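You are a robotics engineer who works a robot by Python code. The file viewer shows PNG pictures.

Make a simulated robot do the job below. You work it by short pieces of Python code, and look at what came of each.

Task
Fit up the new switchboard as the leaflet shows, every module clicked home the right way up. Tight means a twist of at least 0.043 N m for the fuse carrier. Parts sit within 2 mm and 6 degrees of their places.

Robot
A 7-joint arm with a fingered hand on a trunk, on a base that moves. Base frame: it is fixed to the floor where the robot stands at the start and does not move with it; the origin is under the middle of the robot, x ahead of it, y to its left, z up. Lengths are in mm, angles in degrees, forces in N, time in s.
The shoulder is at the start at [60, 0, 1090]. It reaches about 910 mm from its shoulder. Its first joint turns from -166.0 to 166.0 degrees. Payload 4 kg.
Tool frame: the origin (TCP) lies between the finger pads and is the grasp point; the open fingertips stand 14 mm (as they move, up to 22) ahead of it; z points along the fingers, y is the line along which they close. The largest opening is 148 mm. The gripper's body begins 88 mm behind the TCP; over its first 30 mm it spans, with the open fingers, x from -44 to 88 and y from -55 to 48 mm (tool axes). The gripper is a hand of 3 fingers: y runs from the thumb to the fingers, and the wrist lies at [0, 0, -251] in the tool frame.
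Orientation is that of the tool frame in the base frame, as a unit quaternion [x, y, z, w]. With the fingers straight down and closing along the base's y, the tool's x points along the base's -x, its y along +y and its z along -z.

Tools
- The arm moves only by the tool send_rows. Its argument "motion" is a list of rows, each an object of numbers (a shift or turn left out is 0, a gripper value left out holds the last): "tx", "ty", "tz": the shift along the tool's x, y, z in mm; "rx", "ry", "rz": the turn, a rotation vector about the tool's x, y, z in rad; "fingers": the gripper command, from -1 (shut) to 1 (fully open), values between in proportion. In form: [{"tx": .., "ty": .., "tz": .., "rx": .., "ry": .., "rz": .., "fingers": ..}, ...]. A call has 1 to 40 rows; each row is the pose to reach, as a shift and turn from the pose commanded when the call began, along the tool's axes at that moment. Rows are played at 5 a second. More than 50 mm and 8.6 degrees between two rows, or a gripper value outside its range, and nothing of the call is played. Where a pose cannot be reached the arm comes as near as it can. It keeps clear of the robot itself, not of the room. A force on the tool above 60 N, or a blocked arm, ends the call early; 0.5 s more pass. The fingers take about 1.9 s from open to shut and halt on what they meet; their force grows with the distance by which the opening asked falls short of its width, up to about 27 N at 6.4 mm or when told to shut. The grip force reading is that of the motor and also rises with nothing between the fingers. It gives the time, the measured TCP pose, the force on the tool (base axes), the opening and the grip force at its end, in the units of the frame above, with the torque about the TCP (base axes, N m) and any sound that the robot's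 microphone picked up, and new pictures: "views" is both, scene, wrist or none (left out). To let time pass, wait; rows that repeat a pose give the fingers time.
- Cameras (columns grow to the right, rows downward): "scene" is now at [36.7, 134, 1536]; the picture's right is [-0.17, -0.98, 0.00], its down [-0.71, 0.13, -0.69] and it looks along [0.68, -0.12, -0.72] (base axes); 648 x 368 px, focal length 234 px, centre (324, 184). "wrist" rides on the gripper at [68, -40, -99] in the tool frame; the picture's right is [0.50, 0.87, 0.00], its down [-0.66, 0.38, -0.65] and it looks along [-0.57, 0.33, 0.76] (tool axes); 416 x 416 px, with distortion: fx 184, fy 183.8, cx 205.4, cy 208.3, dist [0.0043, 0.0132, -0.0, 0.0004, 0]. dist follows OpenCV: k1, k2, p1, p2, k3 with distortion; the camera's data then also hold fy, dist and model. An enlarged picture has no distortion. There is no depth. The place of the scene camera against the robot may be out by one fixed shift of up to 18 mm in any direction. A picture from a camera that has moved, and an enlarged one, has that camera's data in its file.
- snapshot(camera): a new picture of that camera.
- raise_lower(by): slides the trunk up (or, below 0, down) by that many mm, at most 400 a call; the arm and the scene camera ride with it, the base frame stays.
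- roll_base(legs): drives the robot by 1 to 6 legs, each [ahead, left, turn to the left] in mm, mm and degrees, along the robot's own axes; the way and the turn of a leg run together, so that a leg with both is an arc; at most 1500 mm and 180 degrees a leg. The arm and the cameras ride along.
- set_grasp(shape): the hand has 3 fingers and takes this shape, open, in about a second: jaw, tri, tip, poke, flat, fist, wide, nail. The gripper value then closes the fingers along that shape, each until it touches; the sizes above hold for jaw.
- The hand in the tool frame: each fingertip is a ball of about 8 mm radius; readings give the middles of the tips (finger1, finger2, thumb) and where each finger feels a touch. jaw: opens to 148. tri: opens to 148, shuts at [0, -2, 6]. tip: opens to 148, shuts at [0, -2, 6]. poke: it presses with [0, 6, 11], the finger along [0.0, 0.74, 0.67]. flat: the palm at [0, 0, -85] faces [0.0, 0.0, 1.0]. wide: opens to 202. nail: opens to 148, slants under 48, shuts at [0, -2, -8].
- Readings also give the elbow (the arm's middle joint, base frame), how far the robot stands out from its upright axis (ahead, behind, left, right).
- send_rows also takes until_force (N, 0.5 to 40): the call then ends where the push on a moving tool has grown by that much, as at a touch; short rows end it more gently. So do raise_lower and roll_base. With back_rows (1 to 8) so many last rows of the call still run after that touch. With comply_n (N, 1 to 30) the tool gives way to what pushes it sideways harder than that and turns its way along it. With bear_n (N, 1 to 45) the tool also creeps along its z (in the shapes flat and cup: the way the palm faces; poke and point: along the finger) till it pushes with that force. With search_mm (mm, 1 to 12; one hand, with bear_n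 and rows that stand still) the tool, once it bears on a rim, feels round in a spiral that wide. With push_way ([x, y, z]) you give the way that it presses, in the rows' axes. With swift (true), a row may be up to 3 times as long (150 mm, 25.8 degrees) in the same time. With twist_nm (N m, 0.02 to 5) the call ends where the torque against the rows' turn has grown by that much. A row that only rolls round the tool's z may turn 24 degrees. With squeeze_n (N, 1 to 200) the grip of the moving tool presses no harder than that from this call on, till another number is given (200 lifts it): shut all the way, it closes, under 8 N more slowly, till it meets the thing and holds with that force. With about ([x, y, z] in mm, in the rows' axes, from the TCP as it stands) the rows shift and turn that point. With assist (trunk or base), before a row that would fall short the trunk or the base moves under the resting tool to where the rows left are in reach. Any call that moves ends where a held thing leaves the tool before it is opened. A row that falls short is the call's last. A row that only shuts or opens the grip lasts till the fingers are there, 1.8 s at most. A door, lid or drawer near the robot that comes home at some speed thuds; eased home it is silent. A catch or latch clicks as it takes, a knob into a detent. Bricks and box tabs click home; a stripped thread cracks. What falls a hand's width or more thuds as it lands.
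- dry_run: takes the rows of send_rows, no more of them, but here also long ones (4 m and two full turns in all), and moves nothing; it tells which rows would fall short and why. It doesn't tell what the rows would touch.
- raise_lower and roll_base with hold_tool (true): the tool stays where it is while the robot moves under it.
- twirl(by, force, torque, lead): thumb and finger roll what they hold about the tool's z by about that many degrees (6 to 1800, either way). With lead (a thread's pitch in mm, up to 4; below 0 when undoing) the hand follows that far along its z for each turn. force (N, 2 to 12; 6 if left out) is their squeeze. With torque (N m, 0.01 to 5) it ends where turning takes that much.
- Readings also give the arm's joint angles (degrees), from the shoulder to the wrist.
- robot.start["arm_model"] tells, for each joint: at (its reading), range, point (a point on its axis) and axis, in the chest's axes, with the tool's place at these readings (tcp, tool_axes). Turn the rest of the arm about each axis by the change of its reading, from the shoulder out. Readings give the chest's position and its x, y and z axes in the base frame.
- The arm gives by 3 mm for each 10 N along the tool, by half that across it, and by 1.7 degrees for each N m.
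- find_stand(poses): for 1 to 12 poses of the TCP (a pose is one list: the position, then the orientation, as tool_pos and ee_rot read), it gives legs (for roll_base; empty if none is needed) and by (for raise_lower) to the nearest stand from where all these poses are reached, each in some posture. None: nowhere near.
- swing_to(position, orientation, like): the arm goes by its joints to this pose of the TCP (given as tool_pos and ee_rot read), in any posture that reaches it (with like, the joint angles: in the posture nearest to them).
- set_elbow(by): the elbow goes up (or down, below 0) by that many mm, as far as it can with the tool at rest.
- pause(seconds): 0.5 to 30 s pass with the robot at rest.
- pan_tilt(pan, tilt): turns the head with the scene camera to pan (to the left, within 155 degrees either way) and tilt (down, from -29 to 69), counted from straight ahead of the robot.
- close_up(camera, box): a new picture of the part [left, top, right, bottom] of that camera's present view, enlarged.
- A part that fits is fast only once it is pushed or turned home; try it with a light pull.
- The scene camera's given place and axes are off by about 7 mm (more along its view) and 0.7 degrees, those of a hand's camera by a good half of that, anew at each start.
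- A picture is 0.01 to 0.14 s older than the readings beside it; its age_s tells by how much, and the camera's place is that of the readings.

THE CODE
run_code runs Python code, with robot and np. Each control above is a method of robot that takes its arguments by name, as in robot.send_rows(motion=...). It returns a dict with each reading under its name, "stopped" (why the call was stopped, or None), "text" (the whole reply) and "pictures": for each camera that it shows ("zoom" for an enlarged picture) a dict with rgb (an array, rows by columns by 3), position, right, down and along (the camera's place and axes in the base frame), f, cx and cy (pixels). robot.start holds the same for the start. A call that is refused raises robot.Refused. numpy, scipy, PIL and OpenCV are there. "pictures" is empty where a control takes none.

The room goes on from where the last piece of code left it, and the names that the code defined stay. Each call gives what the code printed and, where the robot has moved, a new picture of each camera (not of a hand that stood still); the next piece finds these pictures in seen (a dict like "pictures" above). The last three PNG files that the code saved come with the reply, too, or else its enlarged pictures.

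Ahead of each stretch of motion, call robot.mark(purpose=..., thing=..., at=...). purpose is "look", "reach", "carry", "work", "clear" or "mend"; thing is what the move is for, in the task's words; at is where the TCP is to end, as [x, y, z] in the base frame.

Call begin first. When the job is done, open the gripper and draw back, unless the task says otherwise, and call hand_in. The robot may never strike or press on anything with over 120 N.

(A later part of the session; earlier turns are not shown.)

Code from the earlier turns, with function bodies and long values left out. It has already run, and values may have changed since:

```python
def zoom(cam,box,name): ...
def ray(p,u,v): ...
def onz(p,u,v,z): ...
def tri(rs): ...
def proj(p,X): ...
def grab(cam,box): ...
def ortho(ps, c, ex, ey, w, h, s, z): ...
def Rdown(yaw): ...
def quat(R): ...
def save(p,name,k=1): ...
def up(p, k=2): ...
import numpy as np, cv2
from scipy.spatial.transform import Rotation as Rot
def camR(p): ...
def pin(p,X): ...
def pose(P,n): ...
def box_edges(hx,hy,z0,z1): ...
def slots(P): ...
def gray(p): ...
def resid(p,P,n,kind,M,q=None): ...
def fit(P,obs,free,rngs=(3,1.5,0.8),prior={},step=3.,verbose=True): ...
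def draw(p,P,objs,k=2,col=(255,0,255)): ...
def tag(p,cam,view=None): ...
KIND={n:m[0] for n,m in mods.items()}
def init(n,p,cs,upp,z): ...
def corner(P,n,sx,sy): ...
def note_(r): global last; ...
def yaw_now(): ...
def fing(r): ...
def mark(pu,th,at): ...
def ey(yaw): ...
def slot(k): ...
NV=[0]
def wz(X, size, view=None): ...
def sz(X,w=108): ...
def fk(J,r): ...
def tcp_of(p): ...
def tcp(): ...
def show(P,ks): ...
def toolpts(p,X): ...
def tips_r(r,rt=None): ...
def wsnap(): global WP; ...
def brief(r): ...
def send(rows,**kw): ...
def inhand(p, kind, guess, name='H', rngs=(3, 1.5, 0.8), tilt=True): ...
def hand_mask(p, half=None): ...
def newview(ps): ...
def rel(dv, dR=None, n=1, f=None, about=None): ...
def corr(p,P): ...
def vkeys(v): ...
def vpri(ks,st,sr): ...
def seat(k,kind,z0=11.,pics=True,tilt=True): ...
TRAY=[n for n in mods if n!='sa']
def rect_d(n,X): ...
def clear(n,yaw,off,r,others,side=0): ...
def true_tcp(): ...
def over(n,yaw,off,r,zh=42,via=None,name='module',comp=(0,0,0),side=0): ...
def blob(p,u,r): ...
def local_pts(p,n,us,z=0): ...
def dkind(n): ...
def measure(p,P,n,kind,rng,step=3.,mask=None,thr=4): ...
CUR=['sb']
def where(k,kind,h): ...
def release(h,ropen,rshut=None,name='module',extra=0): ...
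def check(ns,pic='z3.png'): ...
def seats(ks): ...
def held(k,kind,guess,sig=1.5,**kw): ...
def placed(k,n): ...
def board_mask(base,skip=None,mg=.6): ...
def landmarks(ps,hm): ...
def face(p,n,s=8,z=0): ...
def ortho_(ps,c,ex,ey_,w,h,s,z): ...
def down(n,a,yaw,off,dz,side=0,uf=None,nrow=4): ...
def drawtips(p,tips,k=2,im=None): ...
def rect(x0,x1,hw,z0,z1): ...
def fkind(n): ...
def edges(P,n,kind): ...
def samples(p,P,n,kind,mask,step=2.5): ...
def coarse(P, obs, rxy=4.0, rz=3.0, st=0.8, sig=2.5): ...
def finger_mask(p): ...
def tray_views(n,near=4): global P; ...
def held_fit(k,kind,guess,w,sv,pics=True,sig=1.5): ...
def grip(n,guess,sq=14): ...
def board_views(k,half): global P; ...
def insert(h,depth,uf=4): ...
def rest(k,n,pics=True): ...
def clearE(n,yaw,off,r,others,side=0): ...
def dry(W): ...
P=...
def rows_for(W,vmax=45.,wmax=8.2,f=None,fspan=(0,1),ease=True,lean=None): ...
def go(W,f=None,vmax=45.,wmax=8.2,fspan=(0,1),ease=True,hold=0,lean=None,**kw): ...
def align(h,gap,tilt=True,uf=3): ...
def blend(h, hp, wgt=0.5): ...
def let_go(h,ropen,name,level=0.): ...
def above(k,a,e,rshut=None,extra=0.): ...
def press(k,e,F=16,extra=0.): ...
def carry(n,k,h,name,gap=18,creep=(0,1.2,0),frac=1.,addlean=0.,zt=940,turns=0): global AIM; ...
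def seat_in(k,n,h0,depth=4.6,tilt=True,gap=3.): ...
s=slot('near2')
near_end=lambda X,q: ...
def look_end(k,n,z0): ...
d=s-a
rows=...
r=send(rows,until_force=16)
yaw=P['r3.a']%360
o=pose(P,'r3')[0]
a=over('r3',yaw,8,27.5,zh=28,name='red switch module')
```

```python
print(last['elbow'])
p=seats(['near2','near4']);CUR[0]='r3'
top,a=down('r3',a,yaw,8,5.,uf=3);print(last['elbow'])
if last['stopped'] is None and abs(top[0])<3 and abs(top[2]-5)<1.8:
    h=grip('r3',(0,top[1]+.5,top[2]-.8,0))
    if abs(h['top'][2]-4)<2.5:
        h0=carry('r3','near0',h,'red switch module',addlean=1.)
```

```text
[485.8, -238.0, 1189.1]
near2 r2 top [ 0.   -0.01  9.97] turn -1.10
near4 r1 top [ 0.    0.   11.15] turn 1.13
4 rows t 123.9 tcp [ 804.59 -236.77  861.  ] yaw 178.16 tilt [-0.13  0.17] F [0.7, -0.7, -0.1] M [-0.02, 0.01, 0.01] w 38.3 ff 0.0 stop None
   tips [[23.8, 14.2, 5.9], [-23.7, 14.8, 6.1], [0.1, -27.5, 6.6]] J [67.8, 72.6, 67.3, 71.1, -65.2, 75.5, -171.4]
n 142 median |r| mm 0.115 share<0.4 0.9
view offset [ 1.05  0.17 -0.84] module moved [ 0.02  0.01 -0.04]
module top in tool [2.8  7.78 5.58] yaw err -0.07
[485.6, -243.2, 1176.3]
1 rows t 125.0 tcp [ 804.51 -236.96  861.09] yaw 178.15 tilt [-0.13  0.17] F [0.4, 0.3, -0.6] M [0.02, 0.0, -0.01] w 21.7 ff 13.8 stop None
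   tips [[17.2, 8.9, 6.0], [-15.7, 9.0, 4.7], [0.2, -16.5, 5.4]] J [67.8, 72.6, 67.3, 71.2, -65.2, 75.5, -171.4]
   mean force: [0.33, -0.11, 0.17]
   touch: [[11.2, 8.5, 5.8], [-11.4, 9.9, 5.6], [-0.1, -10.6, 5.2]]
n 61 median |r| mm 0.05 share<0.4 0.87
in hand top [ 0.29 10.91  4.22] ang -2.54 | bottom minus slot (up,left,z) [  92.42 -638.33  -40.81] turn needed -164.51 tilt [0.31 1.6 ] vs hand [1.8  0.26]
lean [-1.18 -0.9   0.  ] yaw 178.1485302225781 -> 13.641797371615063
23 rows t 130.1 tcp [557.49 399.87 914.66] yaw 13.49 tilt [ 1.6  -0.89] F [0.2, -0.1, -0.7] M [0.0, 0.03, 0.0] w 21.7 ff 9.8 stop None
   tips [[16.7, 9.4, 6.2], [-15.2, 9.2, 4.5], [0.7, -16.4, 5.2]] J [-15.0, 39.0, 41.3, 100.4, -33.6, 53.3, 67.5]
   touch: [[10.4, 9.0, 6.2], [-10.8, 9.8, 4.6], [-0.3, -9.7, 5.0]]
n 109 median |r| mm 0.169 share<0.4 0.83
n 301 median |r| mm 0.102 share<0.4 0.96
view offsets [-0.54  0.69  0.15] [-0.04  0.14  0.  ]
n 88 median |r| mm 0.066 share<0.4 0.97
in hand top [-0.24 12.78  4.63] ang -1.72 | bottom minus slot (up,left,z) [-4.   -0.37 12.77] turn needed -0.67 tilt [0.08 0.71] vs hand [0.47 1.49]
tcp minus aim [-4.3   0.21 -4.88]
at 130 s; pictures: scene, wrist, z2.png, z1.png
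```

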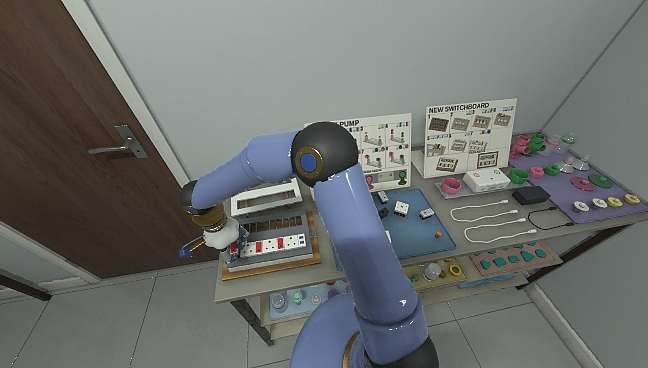

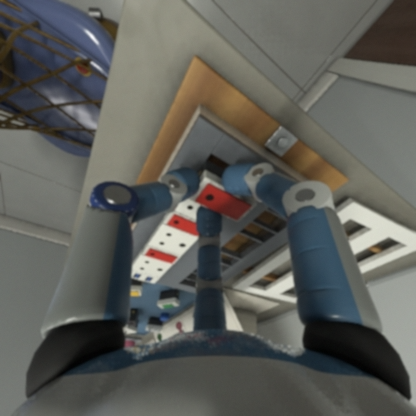

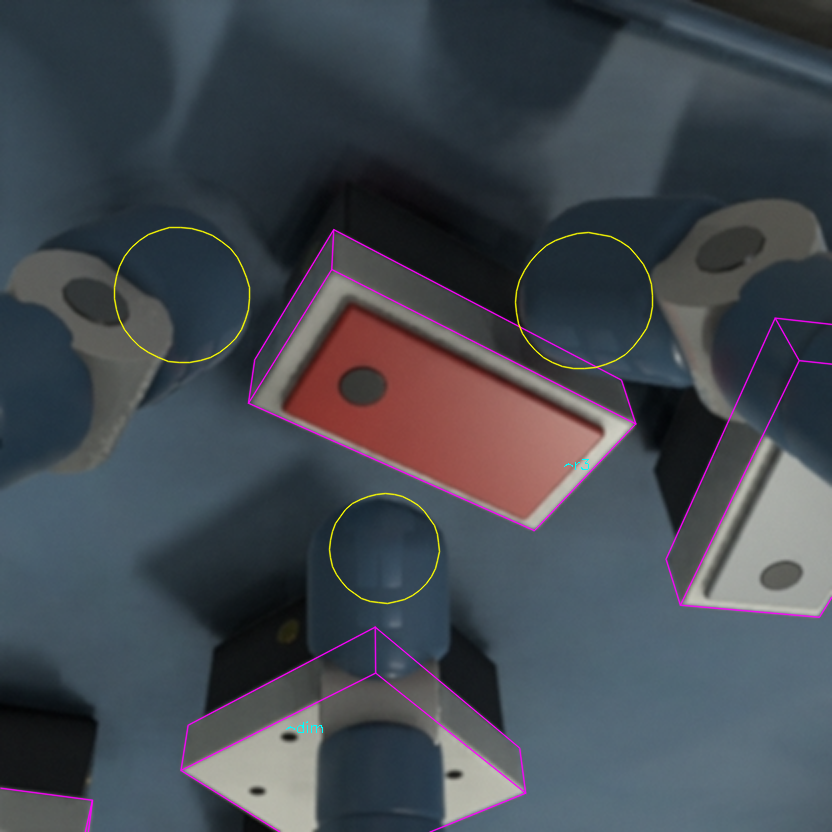

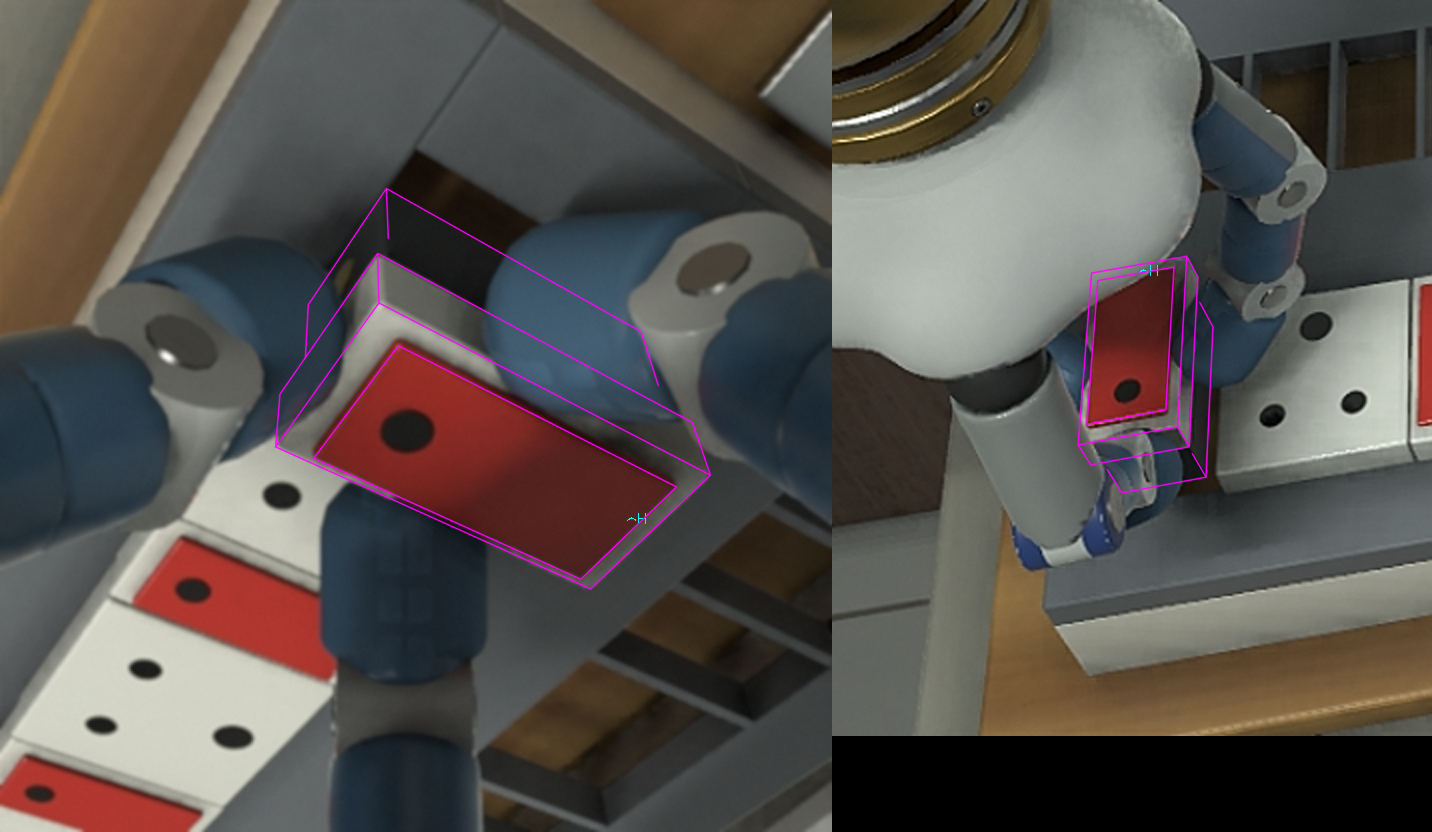

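```python
def above(k,a,e,rshut=None,extra=0.):
    s=slot(k);RF=pose(P,'F')[1];R=tcp()[1];dR=Rot.from_matrix(Rdown(yaw_now())@R.T).as_rotvec()
    Fo=np.array(last['contact_force']);a=a-(Fo*[.15,.15,.3] if np.linalg.norm(Fo)>2.5 else 0)
    d=s+RF@e-a;up_=max(2.,d[2]+19.5+extra);f=-1 if rshut is None else fing(rshut)
    rows=([rel([0,0,up_*.55])[0]] if up_>6 else [])+[rel([0,0,up_])[0],rel([d[0]*.5,d[1]*.5,up_],dR*.5,f=f+.1)[0],rel([d[0],d[1],up_],dR)[0]]
    rows.append(dict(rows[-1],fingers=f))
    return send(rows)
def press(k,e,F=16,extra=0.,bias=0.):
    s=slot(k);RF=pose(P,'F')[1];ws,sv=board_views(k,None);a=tcp()[0]+[P[f"{ws[0]['view']}.t{i}"] for i in range(3)]
    off=s+RF@e-a;off[2]=0;print('tips off the top centre',RF.T@-off)
    if np.linalg.norm(off)<1.5: off*=0
    z0=a[2]-(s[2]+16.7+extra);zc=max(0.,z0-e[2]);z=z0-10.5
    zs=list(np.linspace(0,z,max(2,int(np.ceil(z/3.5))+1))[1:])+[z+2*i for i in range(1,int(F*.3/2)+6)]
    lat=-RF@np.array([e[0]*.7,e[1]*.7-bias,0])
    rows=([rel(off)[0]] if off.any() else [])+[rel(off+lat*np.clip((t-zc-1)/5,0,1)+[0,0,-t])[0] for t in zs]
    r=send(rows,until_force=F)
    return 'snap' in r['text'] or 'click' in r['text']
def finish(k,n,h,name,ropen=26,bias=0.):
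    let_go(h,ropen,name);e,a=rest(k,n);ex=2. if dkind(n)=='dr' else 1. if n=='grn' else 0.
    if np.hypot(*e[:2])>2.5: print('LEANS');return False
    above(k,a,e,extra=ex);ok=press(k,e,extra=ex,bias=bias);print('snap',ok)
    if ok: placed(k,n)
    return ok
h,ok=seat_in('near0','r3',h0,depth=5.2)
```

```text
4 rows t 131.4 tcp [563.26 402.35 904.88] yaw 13.04 tilt [ 1.61 -0.71] F [0.5, 0.8, 0.2] M [-0.05, 0.04, -0.02] w 21.9 ff 10.0 stop None
   tips [[16.7, 9.4, 6.2], [-15.2, 9.2, 4.5], [0.7, -16.4, 5.2]] J [-15.4, 40.4, 40.3, 99.6, -34.2, 52.5, 67.8]
   touch: [[11.1, 8.7, 5.5], [-11.1, 10.2, 5.1], [0.6, -10.3, 5.0]]
n 81 median |r| mm 0.147 share<0.4 0.83
n 300 median |r| mm 0.108 share<0.4 0.94
view offsets [-1.42 -0.    0.79] [-0.02  0.06 -0.04]
n 75 median |r| mm 0.051 share<0.4 1.0
in hand top [-0.25 12.62  4.66] ang -1.86 | bottom minus slot (up,left,z) [1.02 0.25 3.61] turn needed -0.08 tilt [0.02 0.88] vs hand [0.13 1.46]
blended e [1.01 0.34 3.61] turn -0.15
4 rows t 132.7 tcp [562.3  400.59 898.48] yaw 13.05 tilt [ 1.57 -0.75] F [-0.2, -0.1, 0.4] M [0.01, -0.03, 0.03] w 22.0 ff 9.7 stop None
   tips [[16.2, 9.2, 6.3], [-15.2, 9.2, 4.5], [0.7, -16.4, 5.2]] J [-15.8, 40.9, 39.7, 100.2, -34.6, 51.5, 68.3]
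   touch: [[10.8, 9.2, 6.4], [-10.8, 9.8, 5.2], [-0.1, -9.9, 4.8]]
n 89 median |r| mm 0.139 share<0.4 0.81
n 293 median |r| mm 0.112 share<0.4 0.94
view offsets [-1.27  0.64 -1.1 ] [-0.01  0.02 -0.01]
n 74 median |r| mm 0.058 share<0.4 0.93
in hand top [ 0.28 12.26  3.66] ang -1.88 | bottom minus slot (up,left,z) [-0.5  -0.04 -3.71] turn needed -0.06 tilt [0.22 0.65] vs hand [0.39 1.62]
at 133 s; pictures: scene, wrist, z1.png
```

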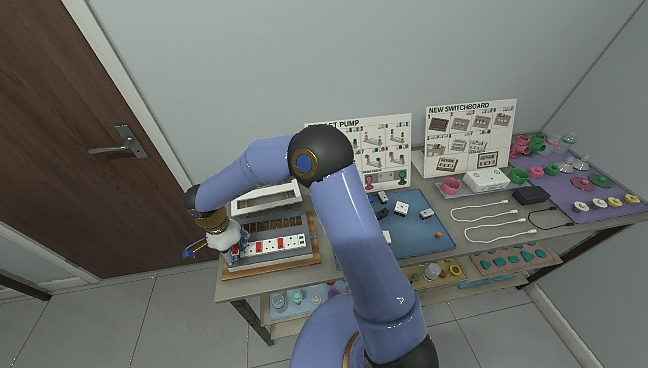

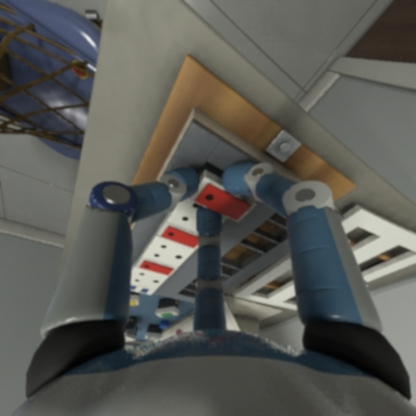

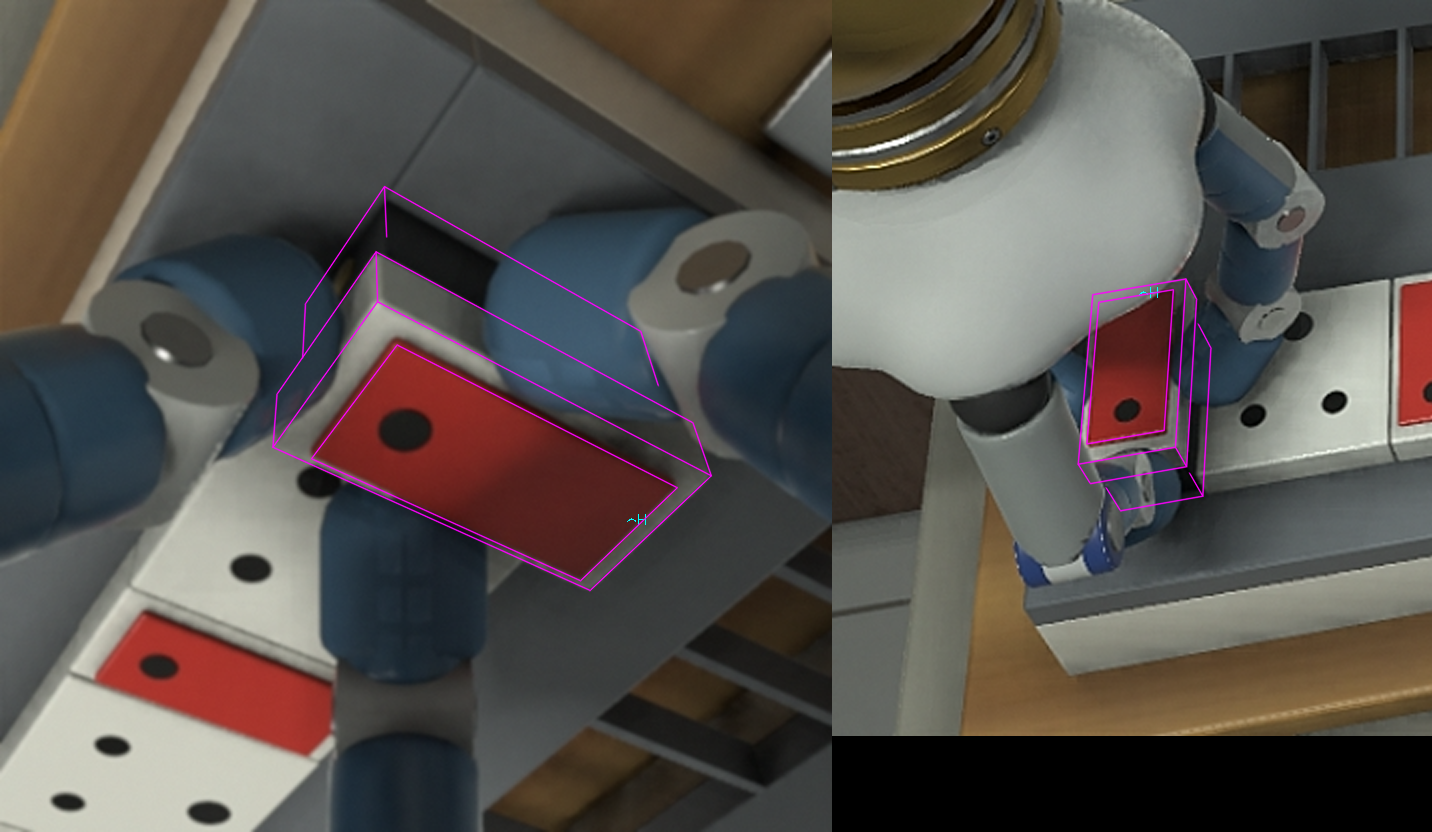

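```python
ok=finish('near0','r3',h,'red switch module',bias=.3)
check(['dim','g1','g2','g3','g4'])
```

```text
1 rows t 134.0 tcp [562.39 400.46 898.09] yaw 13.05 tilt [ 1.57 -0.77] F [0.6, 1.0, -0.6] M [-0.01, 0.02, 0.01] w 36.5 ff 0.1 stop None
   tips [[22.0, 12.6, 5.5], [-23.8, 13.4, 6.0], [0.9, -25.0, 5.0]] J [-15.8, 40.9, 39.7, 100.2, -34.7, 51.4, 68.3]
   mean force: [-0.06, 0.1, 0.72]
n 182 median |r| mm 0.155 share<0.4 0.8
n 277 median |r| mm 0.094 share<0.4 0.94
view offsets [-1.37  0.88 -0.66] [-0.07  0.07 -0.  ]
n 134 median |r| mm 0.044 share<0.4 0.92
near0 top minus slot [ 2.01  0.14 24.97] turn 0.22 tilt [3.97 0.17]
5 rows t 136.3 tcp [578.02 403.64 914.75] yaw 12.96 tilt [0.05 0.2 ] F [0.7, -0.1, 0.4] M [0.0, 0.0, -0.01] w 0.0 ff 14.3 stop None
   tips [[4.7, 3.7, 6.3], [-6.1, 2.7, 5.9], [-0.3, -5.9, 6.1]] J [-12.7, 41.6, 42.3, 96.3, -33.0, 55.1, 64.5]
n 77 median |r| mm 0.076 share<0.4 0.91
n 318 median |r| mm 0.093 share<0.4 0.94
view offsets [-0.91  0.61 -0.21] [-0.06  0.07 -0.03]
tips off the top centre [ 1.64 -0.62  0.  ]
13 rows t 139.2 tcp [574.41 404.95 897.89] yaw 13.08 tilt [0.03 0.13] F [0.4, 0.2, 1.6] M [0.0, -0.02, -0.01] w 0.0 ff 14.0 stop stopped in row 12: the force on the tool changed by as much as was asked; the commanded pose now lies on the row's line, as far along as the tool got
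   tips [[4.7, 3.7, 6.3], [-6.1, 2.7, 5.9], [-0.3, -5.9, 6.1]] J [-14.1, 42.8, 40.8, 97.4, -33.9, 52.7, 65.7]
   heard: snap
   stopped in row 12: the force on the tool changed by as much as was asked; the commanded pose now lies on the row's line, as far along as the tool got
snap True
dim edge points on the outline 60 of 60
g1 edge points on the outline 0 of 0
g2 edge points on the outline 0 of 0
g3 edge points on the outline 46 of 46
g4 edge points on the outline 46 of 46
at 139 s; pictures: scene, wrist, z2.png, z3.png
```

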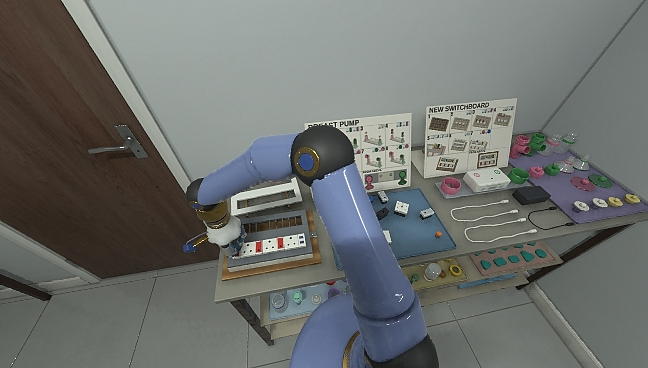

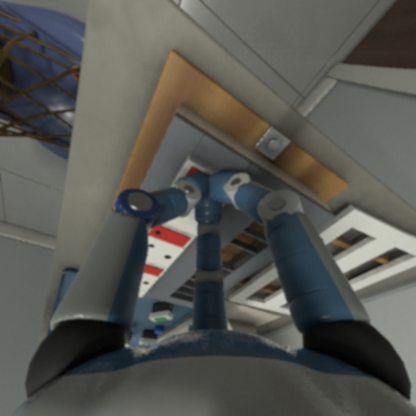

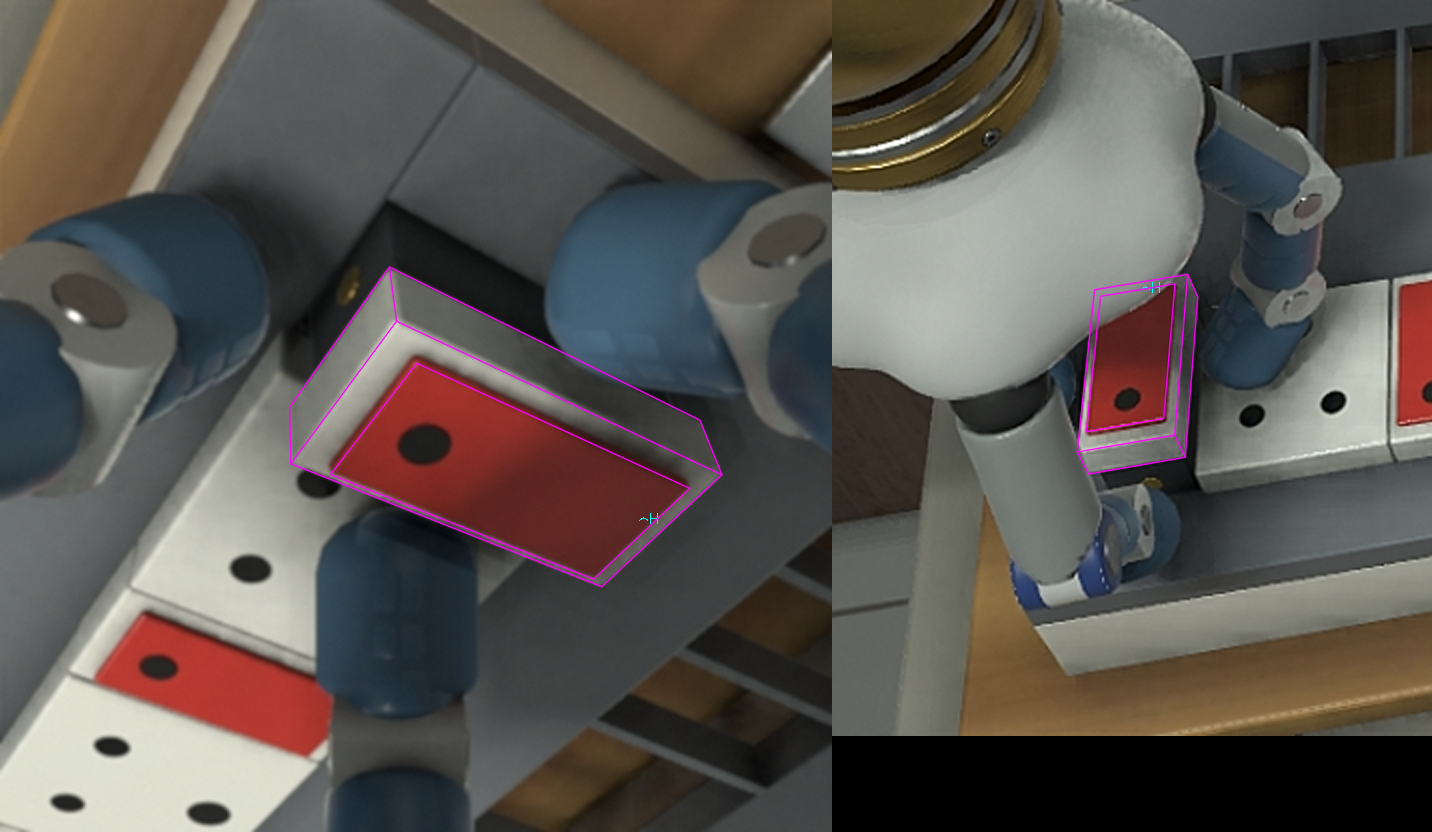

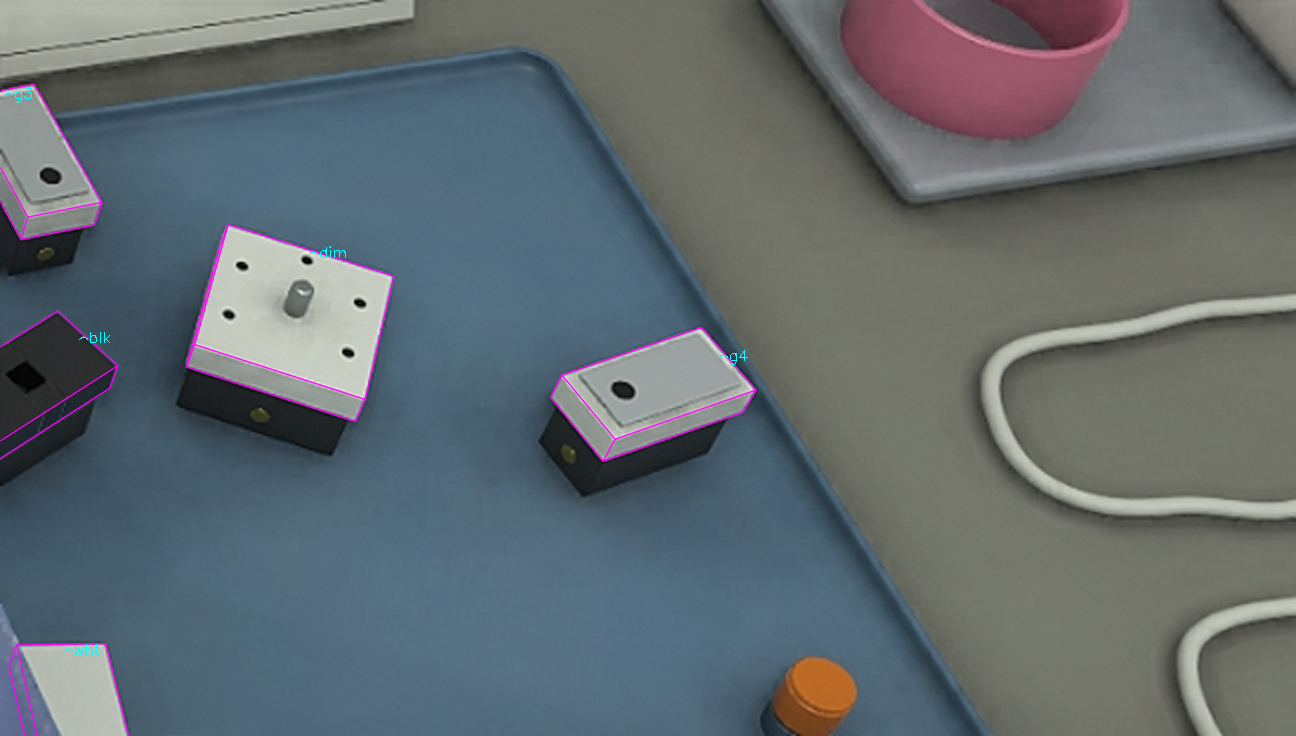

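```python
def pick(n,k,name,off=None,r=None,dz=None,yaw=None,side=0,zh=28):
    CUR[0]=n;two=KIND[n]==2;off=(1.5 if two else 7.5) if off is None else off;r=(41 if two else 27.5) if r is None else r;dz=(1.2 if two else 5.) if dz is None else dz
    if yaw is None: yaw=P[n+'.a']+k
    print(n,'yaw',yaw,clear(n,yaw,off,r,TRAY,side))
    old=pose(P,n)[0]
    a=over(n,yaw,off,r,zh=zh,name=name,side=side,comp=(-1.,0,1.))
    w=wz(pose(P,n)[0],150);w['view']='n%d'%NV[0];w['tcp']=tcp();w['tips']=last['fingertips']
    M=measure(w,P,n,KIND[n],.8,2,finger_mask(w),thr=6);good=int((abs(resid(w,P,n,KIND[n],M))<.5).sum()) if len(M) else 0
    if good<(12 if n=='blk' else 20): print('MODULE NOT WHERE EXPECTED',good);return None
    top,a=down(n,a,yaw,off,dz,side=side,uf=3)
    if last['stopped'] is None and abs(top[0]+side)<3.2 and abs(top[2]-dz)<2 and abs(top[1]-off)<3.2:
        return grip(n,(0,top[1]+.8,top[2]-.8,-k))
    print('NOT GRIPPING');return None
h=pick('dim',0,'dimmer module')
if h is not None:
    p=seats(['near0']);save(p,'z3.png',2);CUR[0]='dim'
    h0=carry('dim','far3',h,'dimmer module',gap=14,addlean=1.)
```

```text
dim yaw -23.211836276476355 [(24.4, 'g4', 4.8), (9.8, 'g3', 4.8), (29.2, 'blk', 12.3)]
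15 rows t 142.6 tcp [ 764.34 -161.09  882.23] yaw -23.35 tilt [-0.01 -0.02] F [-0.3, 1.2, 0.4] M [0.02, -0.04, 0.04] w 65.6 ff 0.1 stop None
   tips [[35.0, 20.4, 6.1], [-34.9, 19.8, 5.9], [-0.4, -40.9, 6.4]] J [48.7, 43.9, 27.0, 91.0, -24.0, 50.8, 20.6]
n 228 median |r| mm 0.077 share<0.4 0.96
view offset [ 1.94  1.6  -0.85] module moved [ 0.06  0.34 -0.18]
tcp minus aim [-0.97 -0.1  -1.2 ]
4 rows t 144.2 tcp [ 765.28 -159.83  857.67] yaw -23.31 tilt [ 0.15 -0.11] F [-0.1, 0.4, 0.1] M [-0.02, 0.0, -0.02] w 65.6 ff 0.1 stop None
   tips [[35.0, 20.4, 6.1], [-34.9, 19.8, 5.9], [-0.4, -40.9, 6.4]] J [48.8, 46.7, 27.2, 91.5, -26.6, 48.1, 22.5]
n 205 median |r| mm 0.07 share<0.4 0.99
view offset [ 1.53  0.68 -0.17] module moved [-0.08 -0.1   0.04]
module top in tool [0.17 1.87 2.92] yaw err -0.10
1 rows t 145.9 tcp [ 765.45 -159.92  857.16] yaw -23.32 tilt [ 0.15 -0.1 ] F [-0.6, -0.5, 0.8] M [0.0, 0.01, -0.01] w 43.3 ff 14.0 stop None
   tips [[25.5, 13.8, 4.9], [-28.4, 15.2, 5.8], [0.4, -24.2, 5.5]] J [48.7, 46.8, 27.1, 91.5, -26.6, 48.1, 22.6]
   mean force: [0.01, -0.02, 0.24]
   touch: [[20.8, 14.4, 4.4], [-23.0, 15.2, 6.1], [-0.3, -18.9, 5.6]]
n 111 median |r| mm 0.061 share<0.4 0.99
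in hand top [-1.07  3.66  1.86] ang -0.43 | bottom minus slot (up,left,z) [  81.76 -559.15  -42.4 ] turn needed 34.86 tilt [ 0.9  -0.76] vs hand [0.14 1.35]
near0 r3 top [ 0.   -0.   10.14] turn -0.53
lean [-2.35 -0.08  0.  ] yaw -23.32138957833736 -> 11.534148783154698
14 rows t 149.3 tcp [661.1  342.46 913.9 ] yaw 11.62 tilt [2.29 0.47] F [0.2, -0.2, 0.2] M [0.03, -0.02, 0.0] w 43.0 ff 13.6 stop None
   tips [[26.9, 13.2, 5.2], [-27.7, 13.8, 5.2], [0.4, -24.2, 5.5]] J [-3.8, 41.1, 38.8, 95.2, -32.6, 53.3, 53.7]
   touch: [[20.5, 13.1, 4.9], [-22.9, 15.1, 4.7], [0.3, -19.1, 5.0]]
n 359 median |r| mm 0.135 share<0.4 0.8
n 376 median |r| mm 0.134 share<0.4 0.91
view offsets [0.47 0.76 0.25] [-0.    0.02  0.09]
n 192 median |r| mm 0.07 share<0.4 0.92
in hand top [-0.87  4.17  1.53] ang -0.05 | bottom minus slot (up,left,z) [-4.65  1.34 15.07] turn needed -0.47 tilt [-0.85  0.04] vs hand [-0.06  1.49]
tcp minus aim [-4.03  0.43  0.77]
at 149 s; pictures: scene, wrist, z2.png, z3.png, z1.png
```

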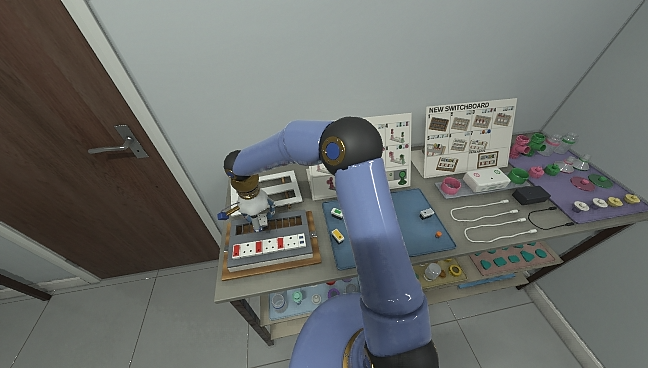

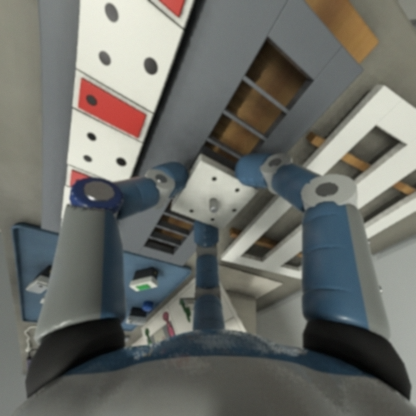

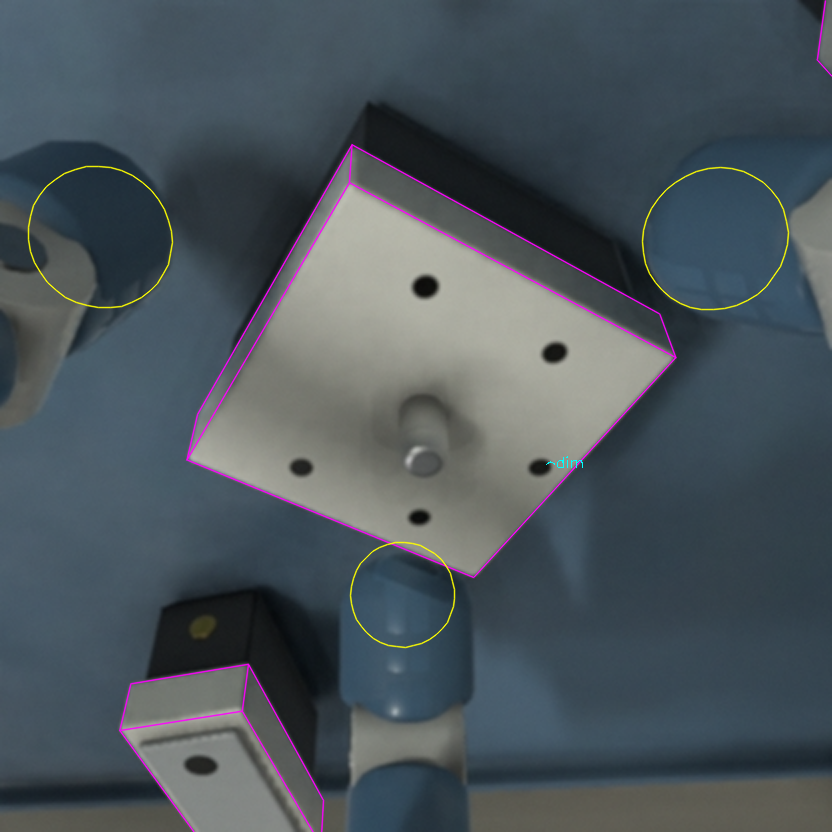

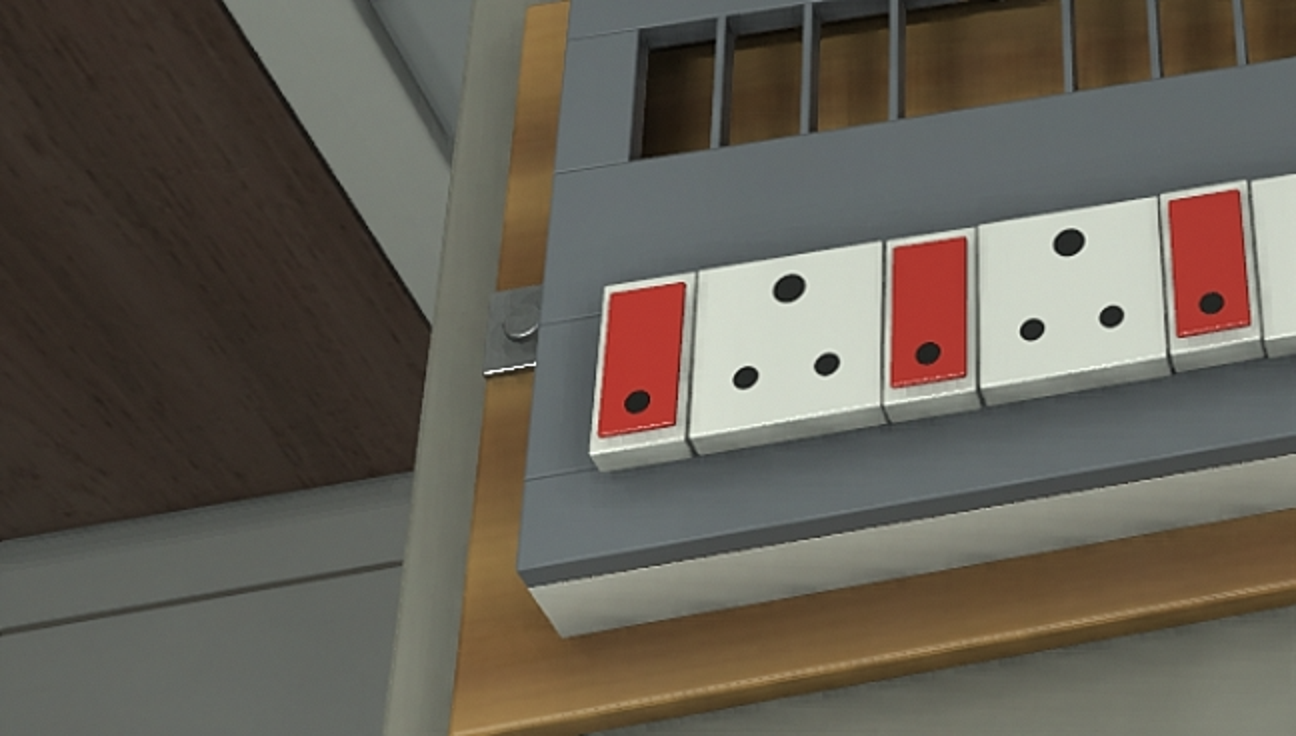

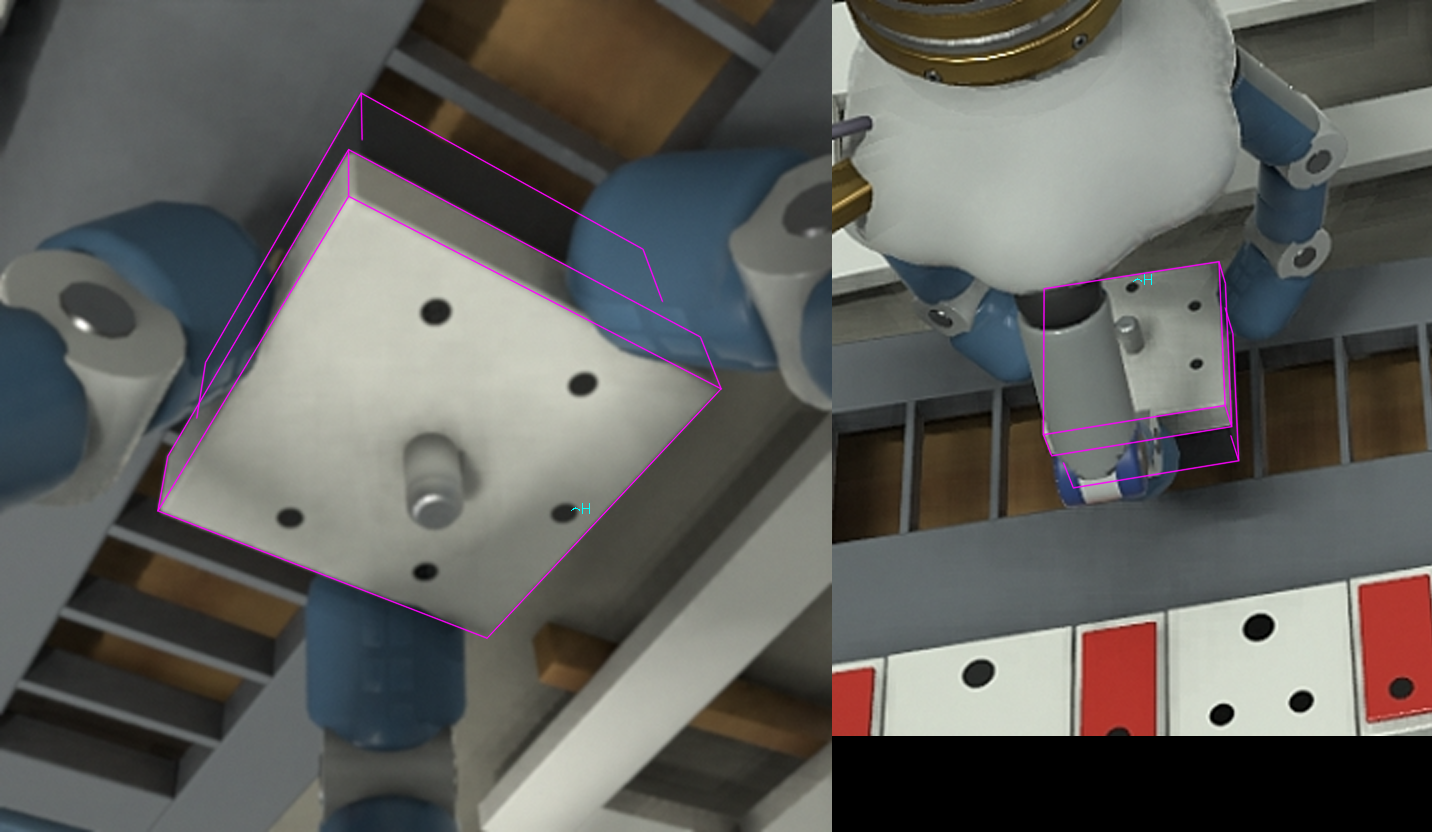

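```python
o=h0['b']+h0['Rm'][:,2]*P['mH']
q=corr(up(h0['w']),P);c,d=ray(q,433,511);ax=h0['Rm'][:,2]
X=tri([(c,d),(o,ax)]);print('spindle top above face',(X[0]-o)@ax,X[1],'diameter',52*np.linalg.norm(X[0]-c)/q['f'])
h,ok=seat_in('far3','dim',h0,depth=12)
```

```text
spindle top above face 9.442197802367337 [0.1, 0.1] diameter 5.344129448487315
4 rows t 150.6 tcp [668.27 341.68 900.88] yaw 11.06 tilt [2.26 0.43] F [0.3, -0.1, -0.1] M [-0.01, -0.01, 0.0] w 43.0 ff 13.9 stop None
   tips [[26.9, 13.2, 5.2], [-27.7, 13.8, 5.2], [0.4, -24.2, 5.5]] J [-4.5, 42.8, 37.7, 94.4, -33.3, 52.3, 54.1]
   touch: [[20.9, 13.0, 6.1], [-22.7, 14.1, 5.2], [-0.9, -19.1, 4.8]]
n 288 median |r| mm 0.094 share<0.4 0.85
n 375 median |r| mm 0.136 share<0.4 0.9
view offsets [-1.34  2.01  0.67] [-0.02  0.03  0.06]
n 191 median |r| mm 0.109 share<0.4 0.84
in hand top [-0.88  4.17  1.53] ang 0.10 | bottom minus slot (up,left,z) [0.59 0.78 2.48] turn needed -0.05 tilt [-0.63 -0.1 ] vs hand [0.11 1.67]
blended e [0.63 0.74 2.48] turn 0.03
6 rows t 152.2 tcp [668.28 341.66 886.98] yaw 11.18 tilt [2.25 0.53] F [-1.1, 0.2, -0.1] M [0.04, 0.01, 0.04] w 42.3 ff 13.9 stop None
   tips [[26.9, 13.2, 5.2], [-27.7, 13.8, 5.2], [0.4, -24.2, 5.5]] J [-5.0, 44.0, 36.6, 95.0, -34.1, 50.5, 54.6]
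   touch: [[20.6, 13.1, 5.2], [-23.3, 14.4, 5.2], [0.7, -18.8, 5.4]]
n 253 median |r| mm 0.093 share<0.4 0.94
n 360 median |r| mm 0.112 share<0.4 0.91
view offsets [-1.18  0.95 -0.15] [-0.09  0.01  0.04]
n 145 median |r| mm 0.056 share<0.4 0.99
in hand top [-0.94  3.9   1.63] ang -0.15 | bottom minus slot (up,left,z) [  0.48  -0.55 -12.36] turn needed 0.07 tilt [-1.03  0.29] vs hand [-0.37  1.28]
at 152 s; pictures: scene, wrist, z1.png
```

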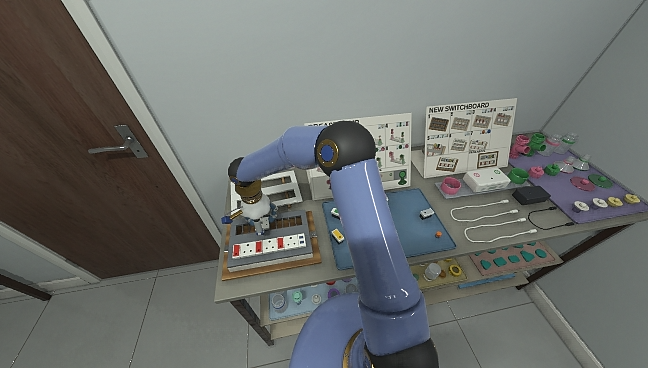

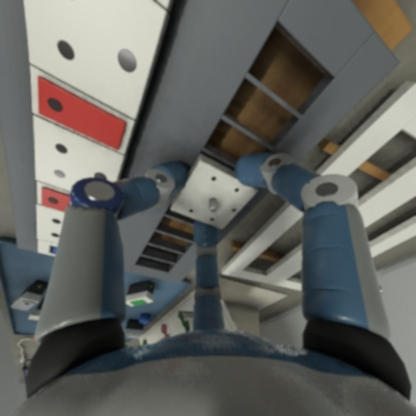

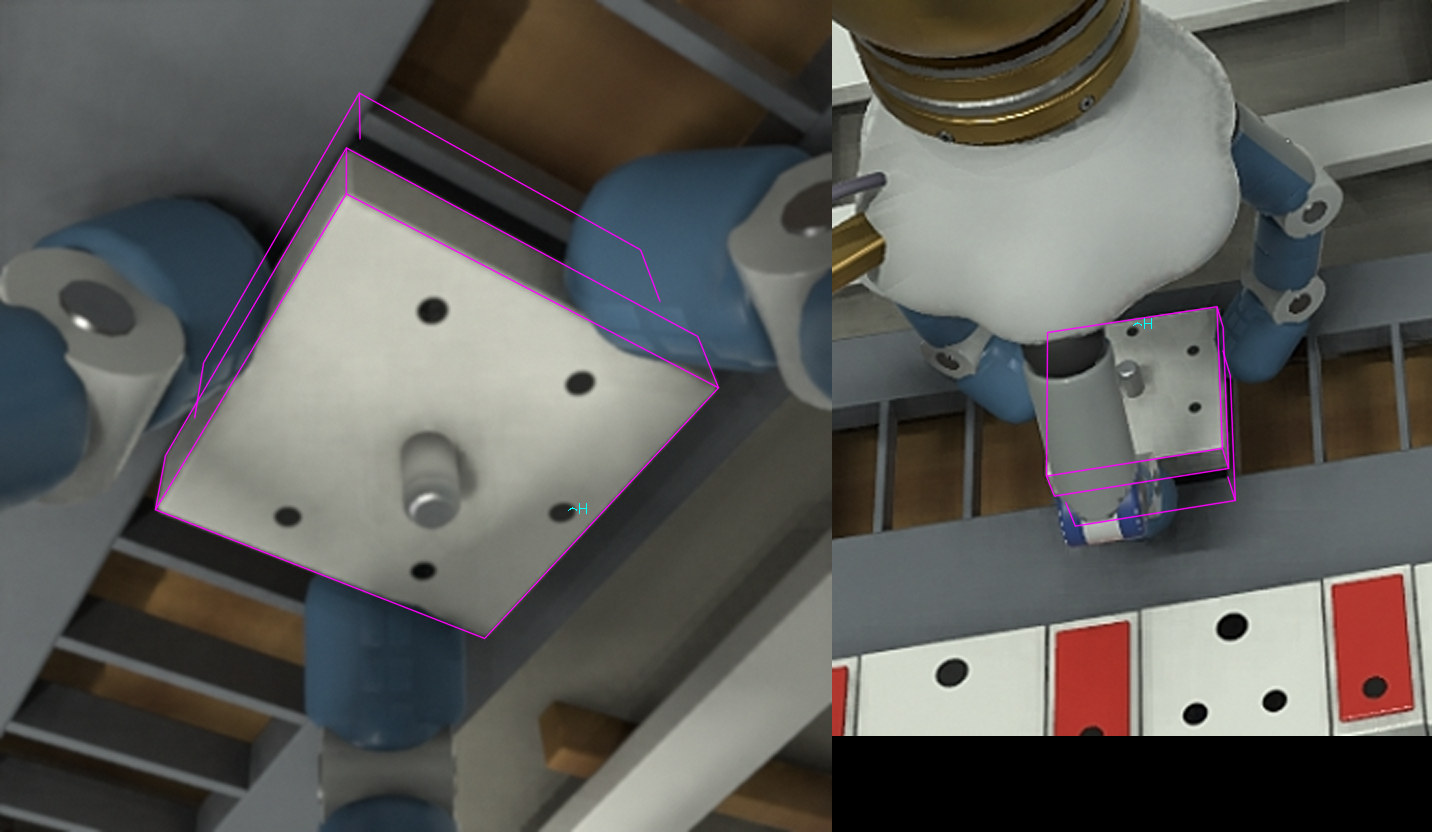

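```python
let_go(h,38,'dimmer module');e,a=rest('far3','dim')
above('far3',a,e,rshut=15)
ok=press('far3',e);print('snap',ok)
if ok: placed('far3','dim')
check(['g4','g3'])
```

```text
1 rows t 153.7 tcp [668.65 341.63 886.84] yaw 11.16 tilt [2.3  0.52] F [-0.1, -0.3, 0.9] M [-0.02, 0.02, 0.0] w 61.6 ff 0.1 stop None
   tips [[33.3, 18.6, 5.9], [-32.7, 17.9, 6.1], [-0.1, -38.2, 5.6]] J [-5.0, 44.0, 36.6, 95.0, -34.1, 50.4, 54.7]
   mean force: [-0.61, 0.13, 0.1]
n 325 median |r| mm 0.099 share<0.4 0.89
n 369 median |r| mm 0.13 share<0.4 0.88
view offsets [-1.22  1.   -0.14] [-0.02 -0.04  0.07]
n 205 median |r| mm 0.066 share<0.4 0.97
far3 top minus slot [ 0.06 -0.47 10.35] turn 0.11 tilt [-0.05 -0.45]
5 rows t 155.7 tcp [670.52 340.27 899.11] yaw 11.06 tilt [-0.33 -0.1 ] F [0.4, 0.2, 0.7] M [-0.01, 0.04, -0.02] w 13.7 ff 0.1 stop None
   tips [[7.9, 4.2, 3.0], [-9.6, 4.4, 2.4], [-0.6, -10.4, 4.1]] J [-3.1, 45.3, 39.3, 91.4, -32.8, 55.6, 52.3]
n 316 median |r| mm 0.11 share<0.4 0.89
n 406 median |r| mm 0.137 share<0.4 0.88
view offsets [0.63 1.61 0.09] [-0.   -0.05  0.05]
tips off the top centre [-0.22 -0.5   0.  ]
8 rows t 157.5 tcp [673.12 340.71 895.12] yaw 11.15 tilt [-0.32 -0.01] F [0.3, -0.9, 4.4] M [0.0, -0.06, 0.01] w 14.0 ff 0.0 stop stopped in row 7: the force on the tool changed by as much as was asked; the commanded pose now lies on the row's line, as far along as the tool got
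   tips [[12.8, 7.0, 5.9], [-12.9, 8.3, 5.5], [-0.4, -15.1, 6.3]] J [-3.4, 45.7, 38.9, 91.1, -32.8, 55.3, 52.2]
   touch: [[9.9, 9.0, 15.2], [-10.9, 8.3, 15.2], [-0.8, -17.0, 14.6]]
   heard: snap
   stopped in row 7: the force on the tool changed by as much as was asked; the commanded pose now lies on the row's line, as far along as the tool got
snap True
g4 edge points on the outline 46 of 46
g3 edge points on the outline 8 of 10
at 158 s; pictures: scene, wrist, z2.png, z3.png
```

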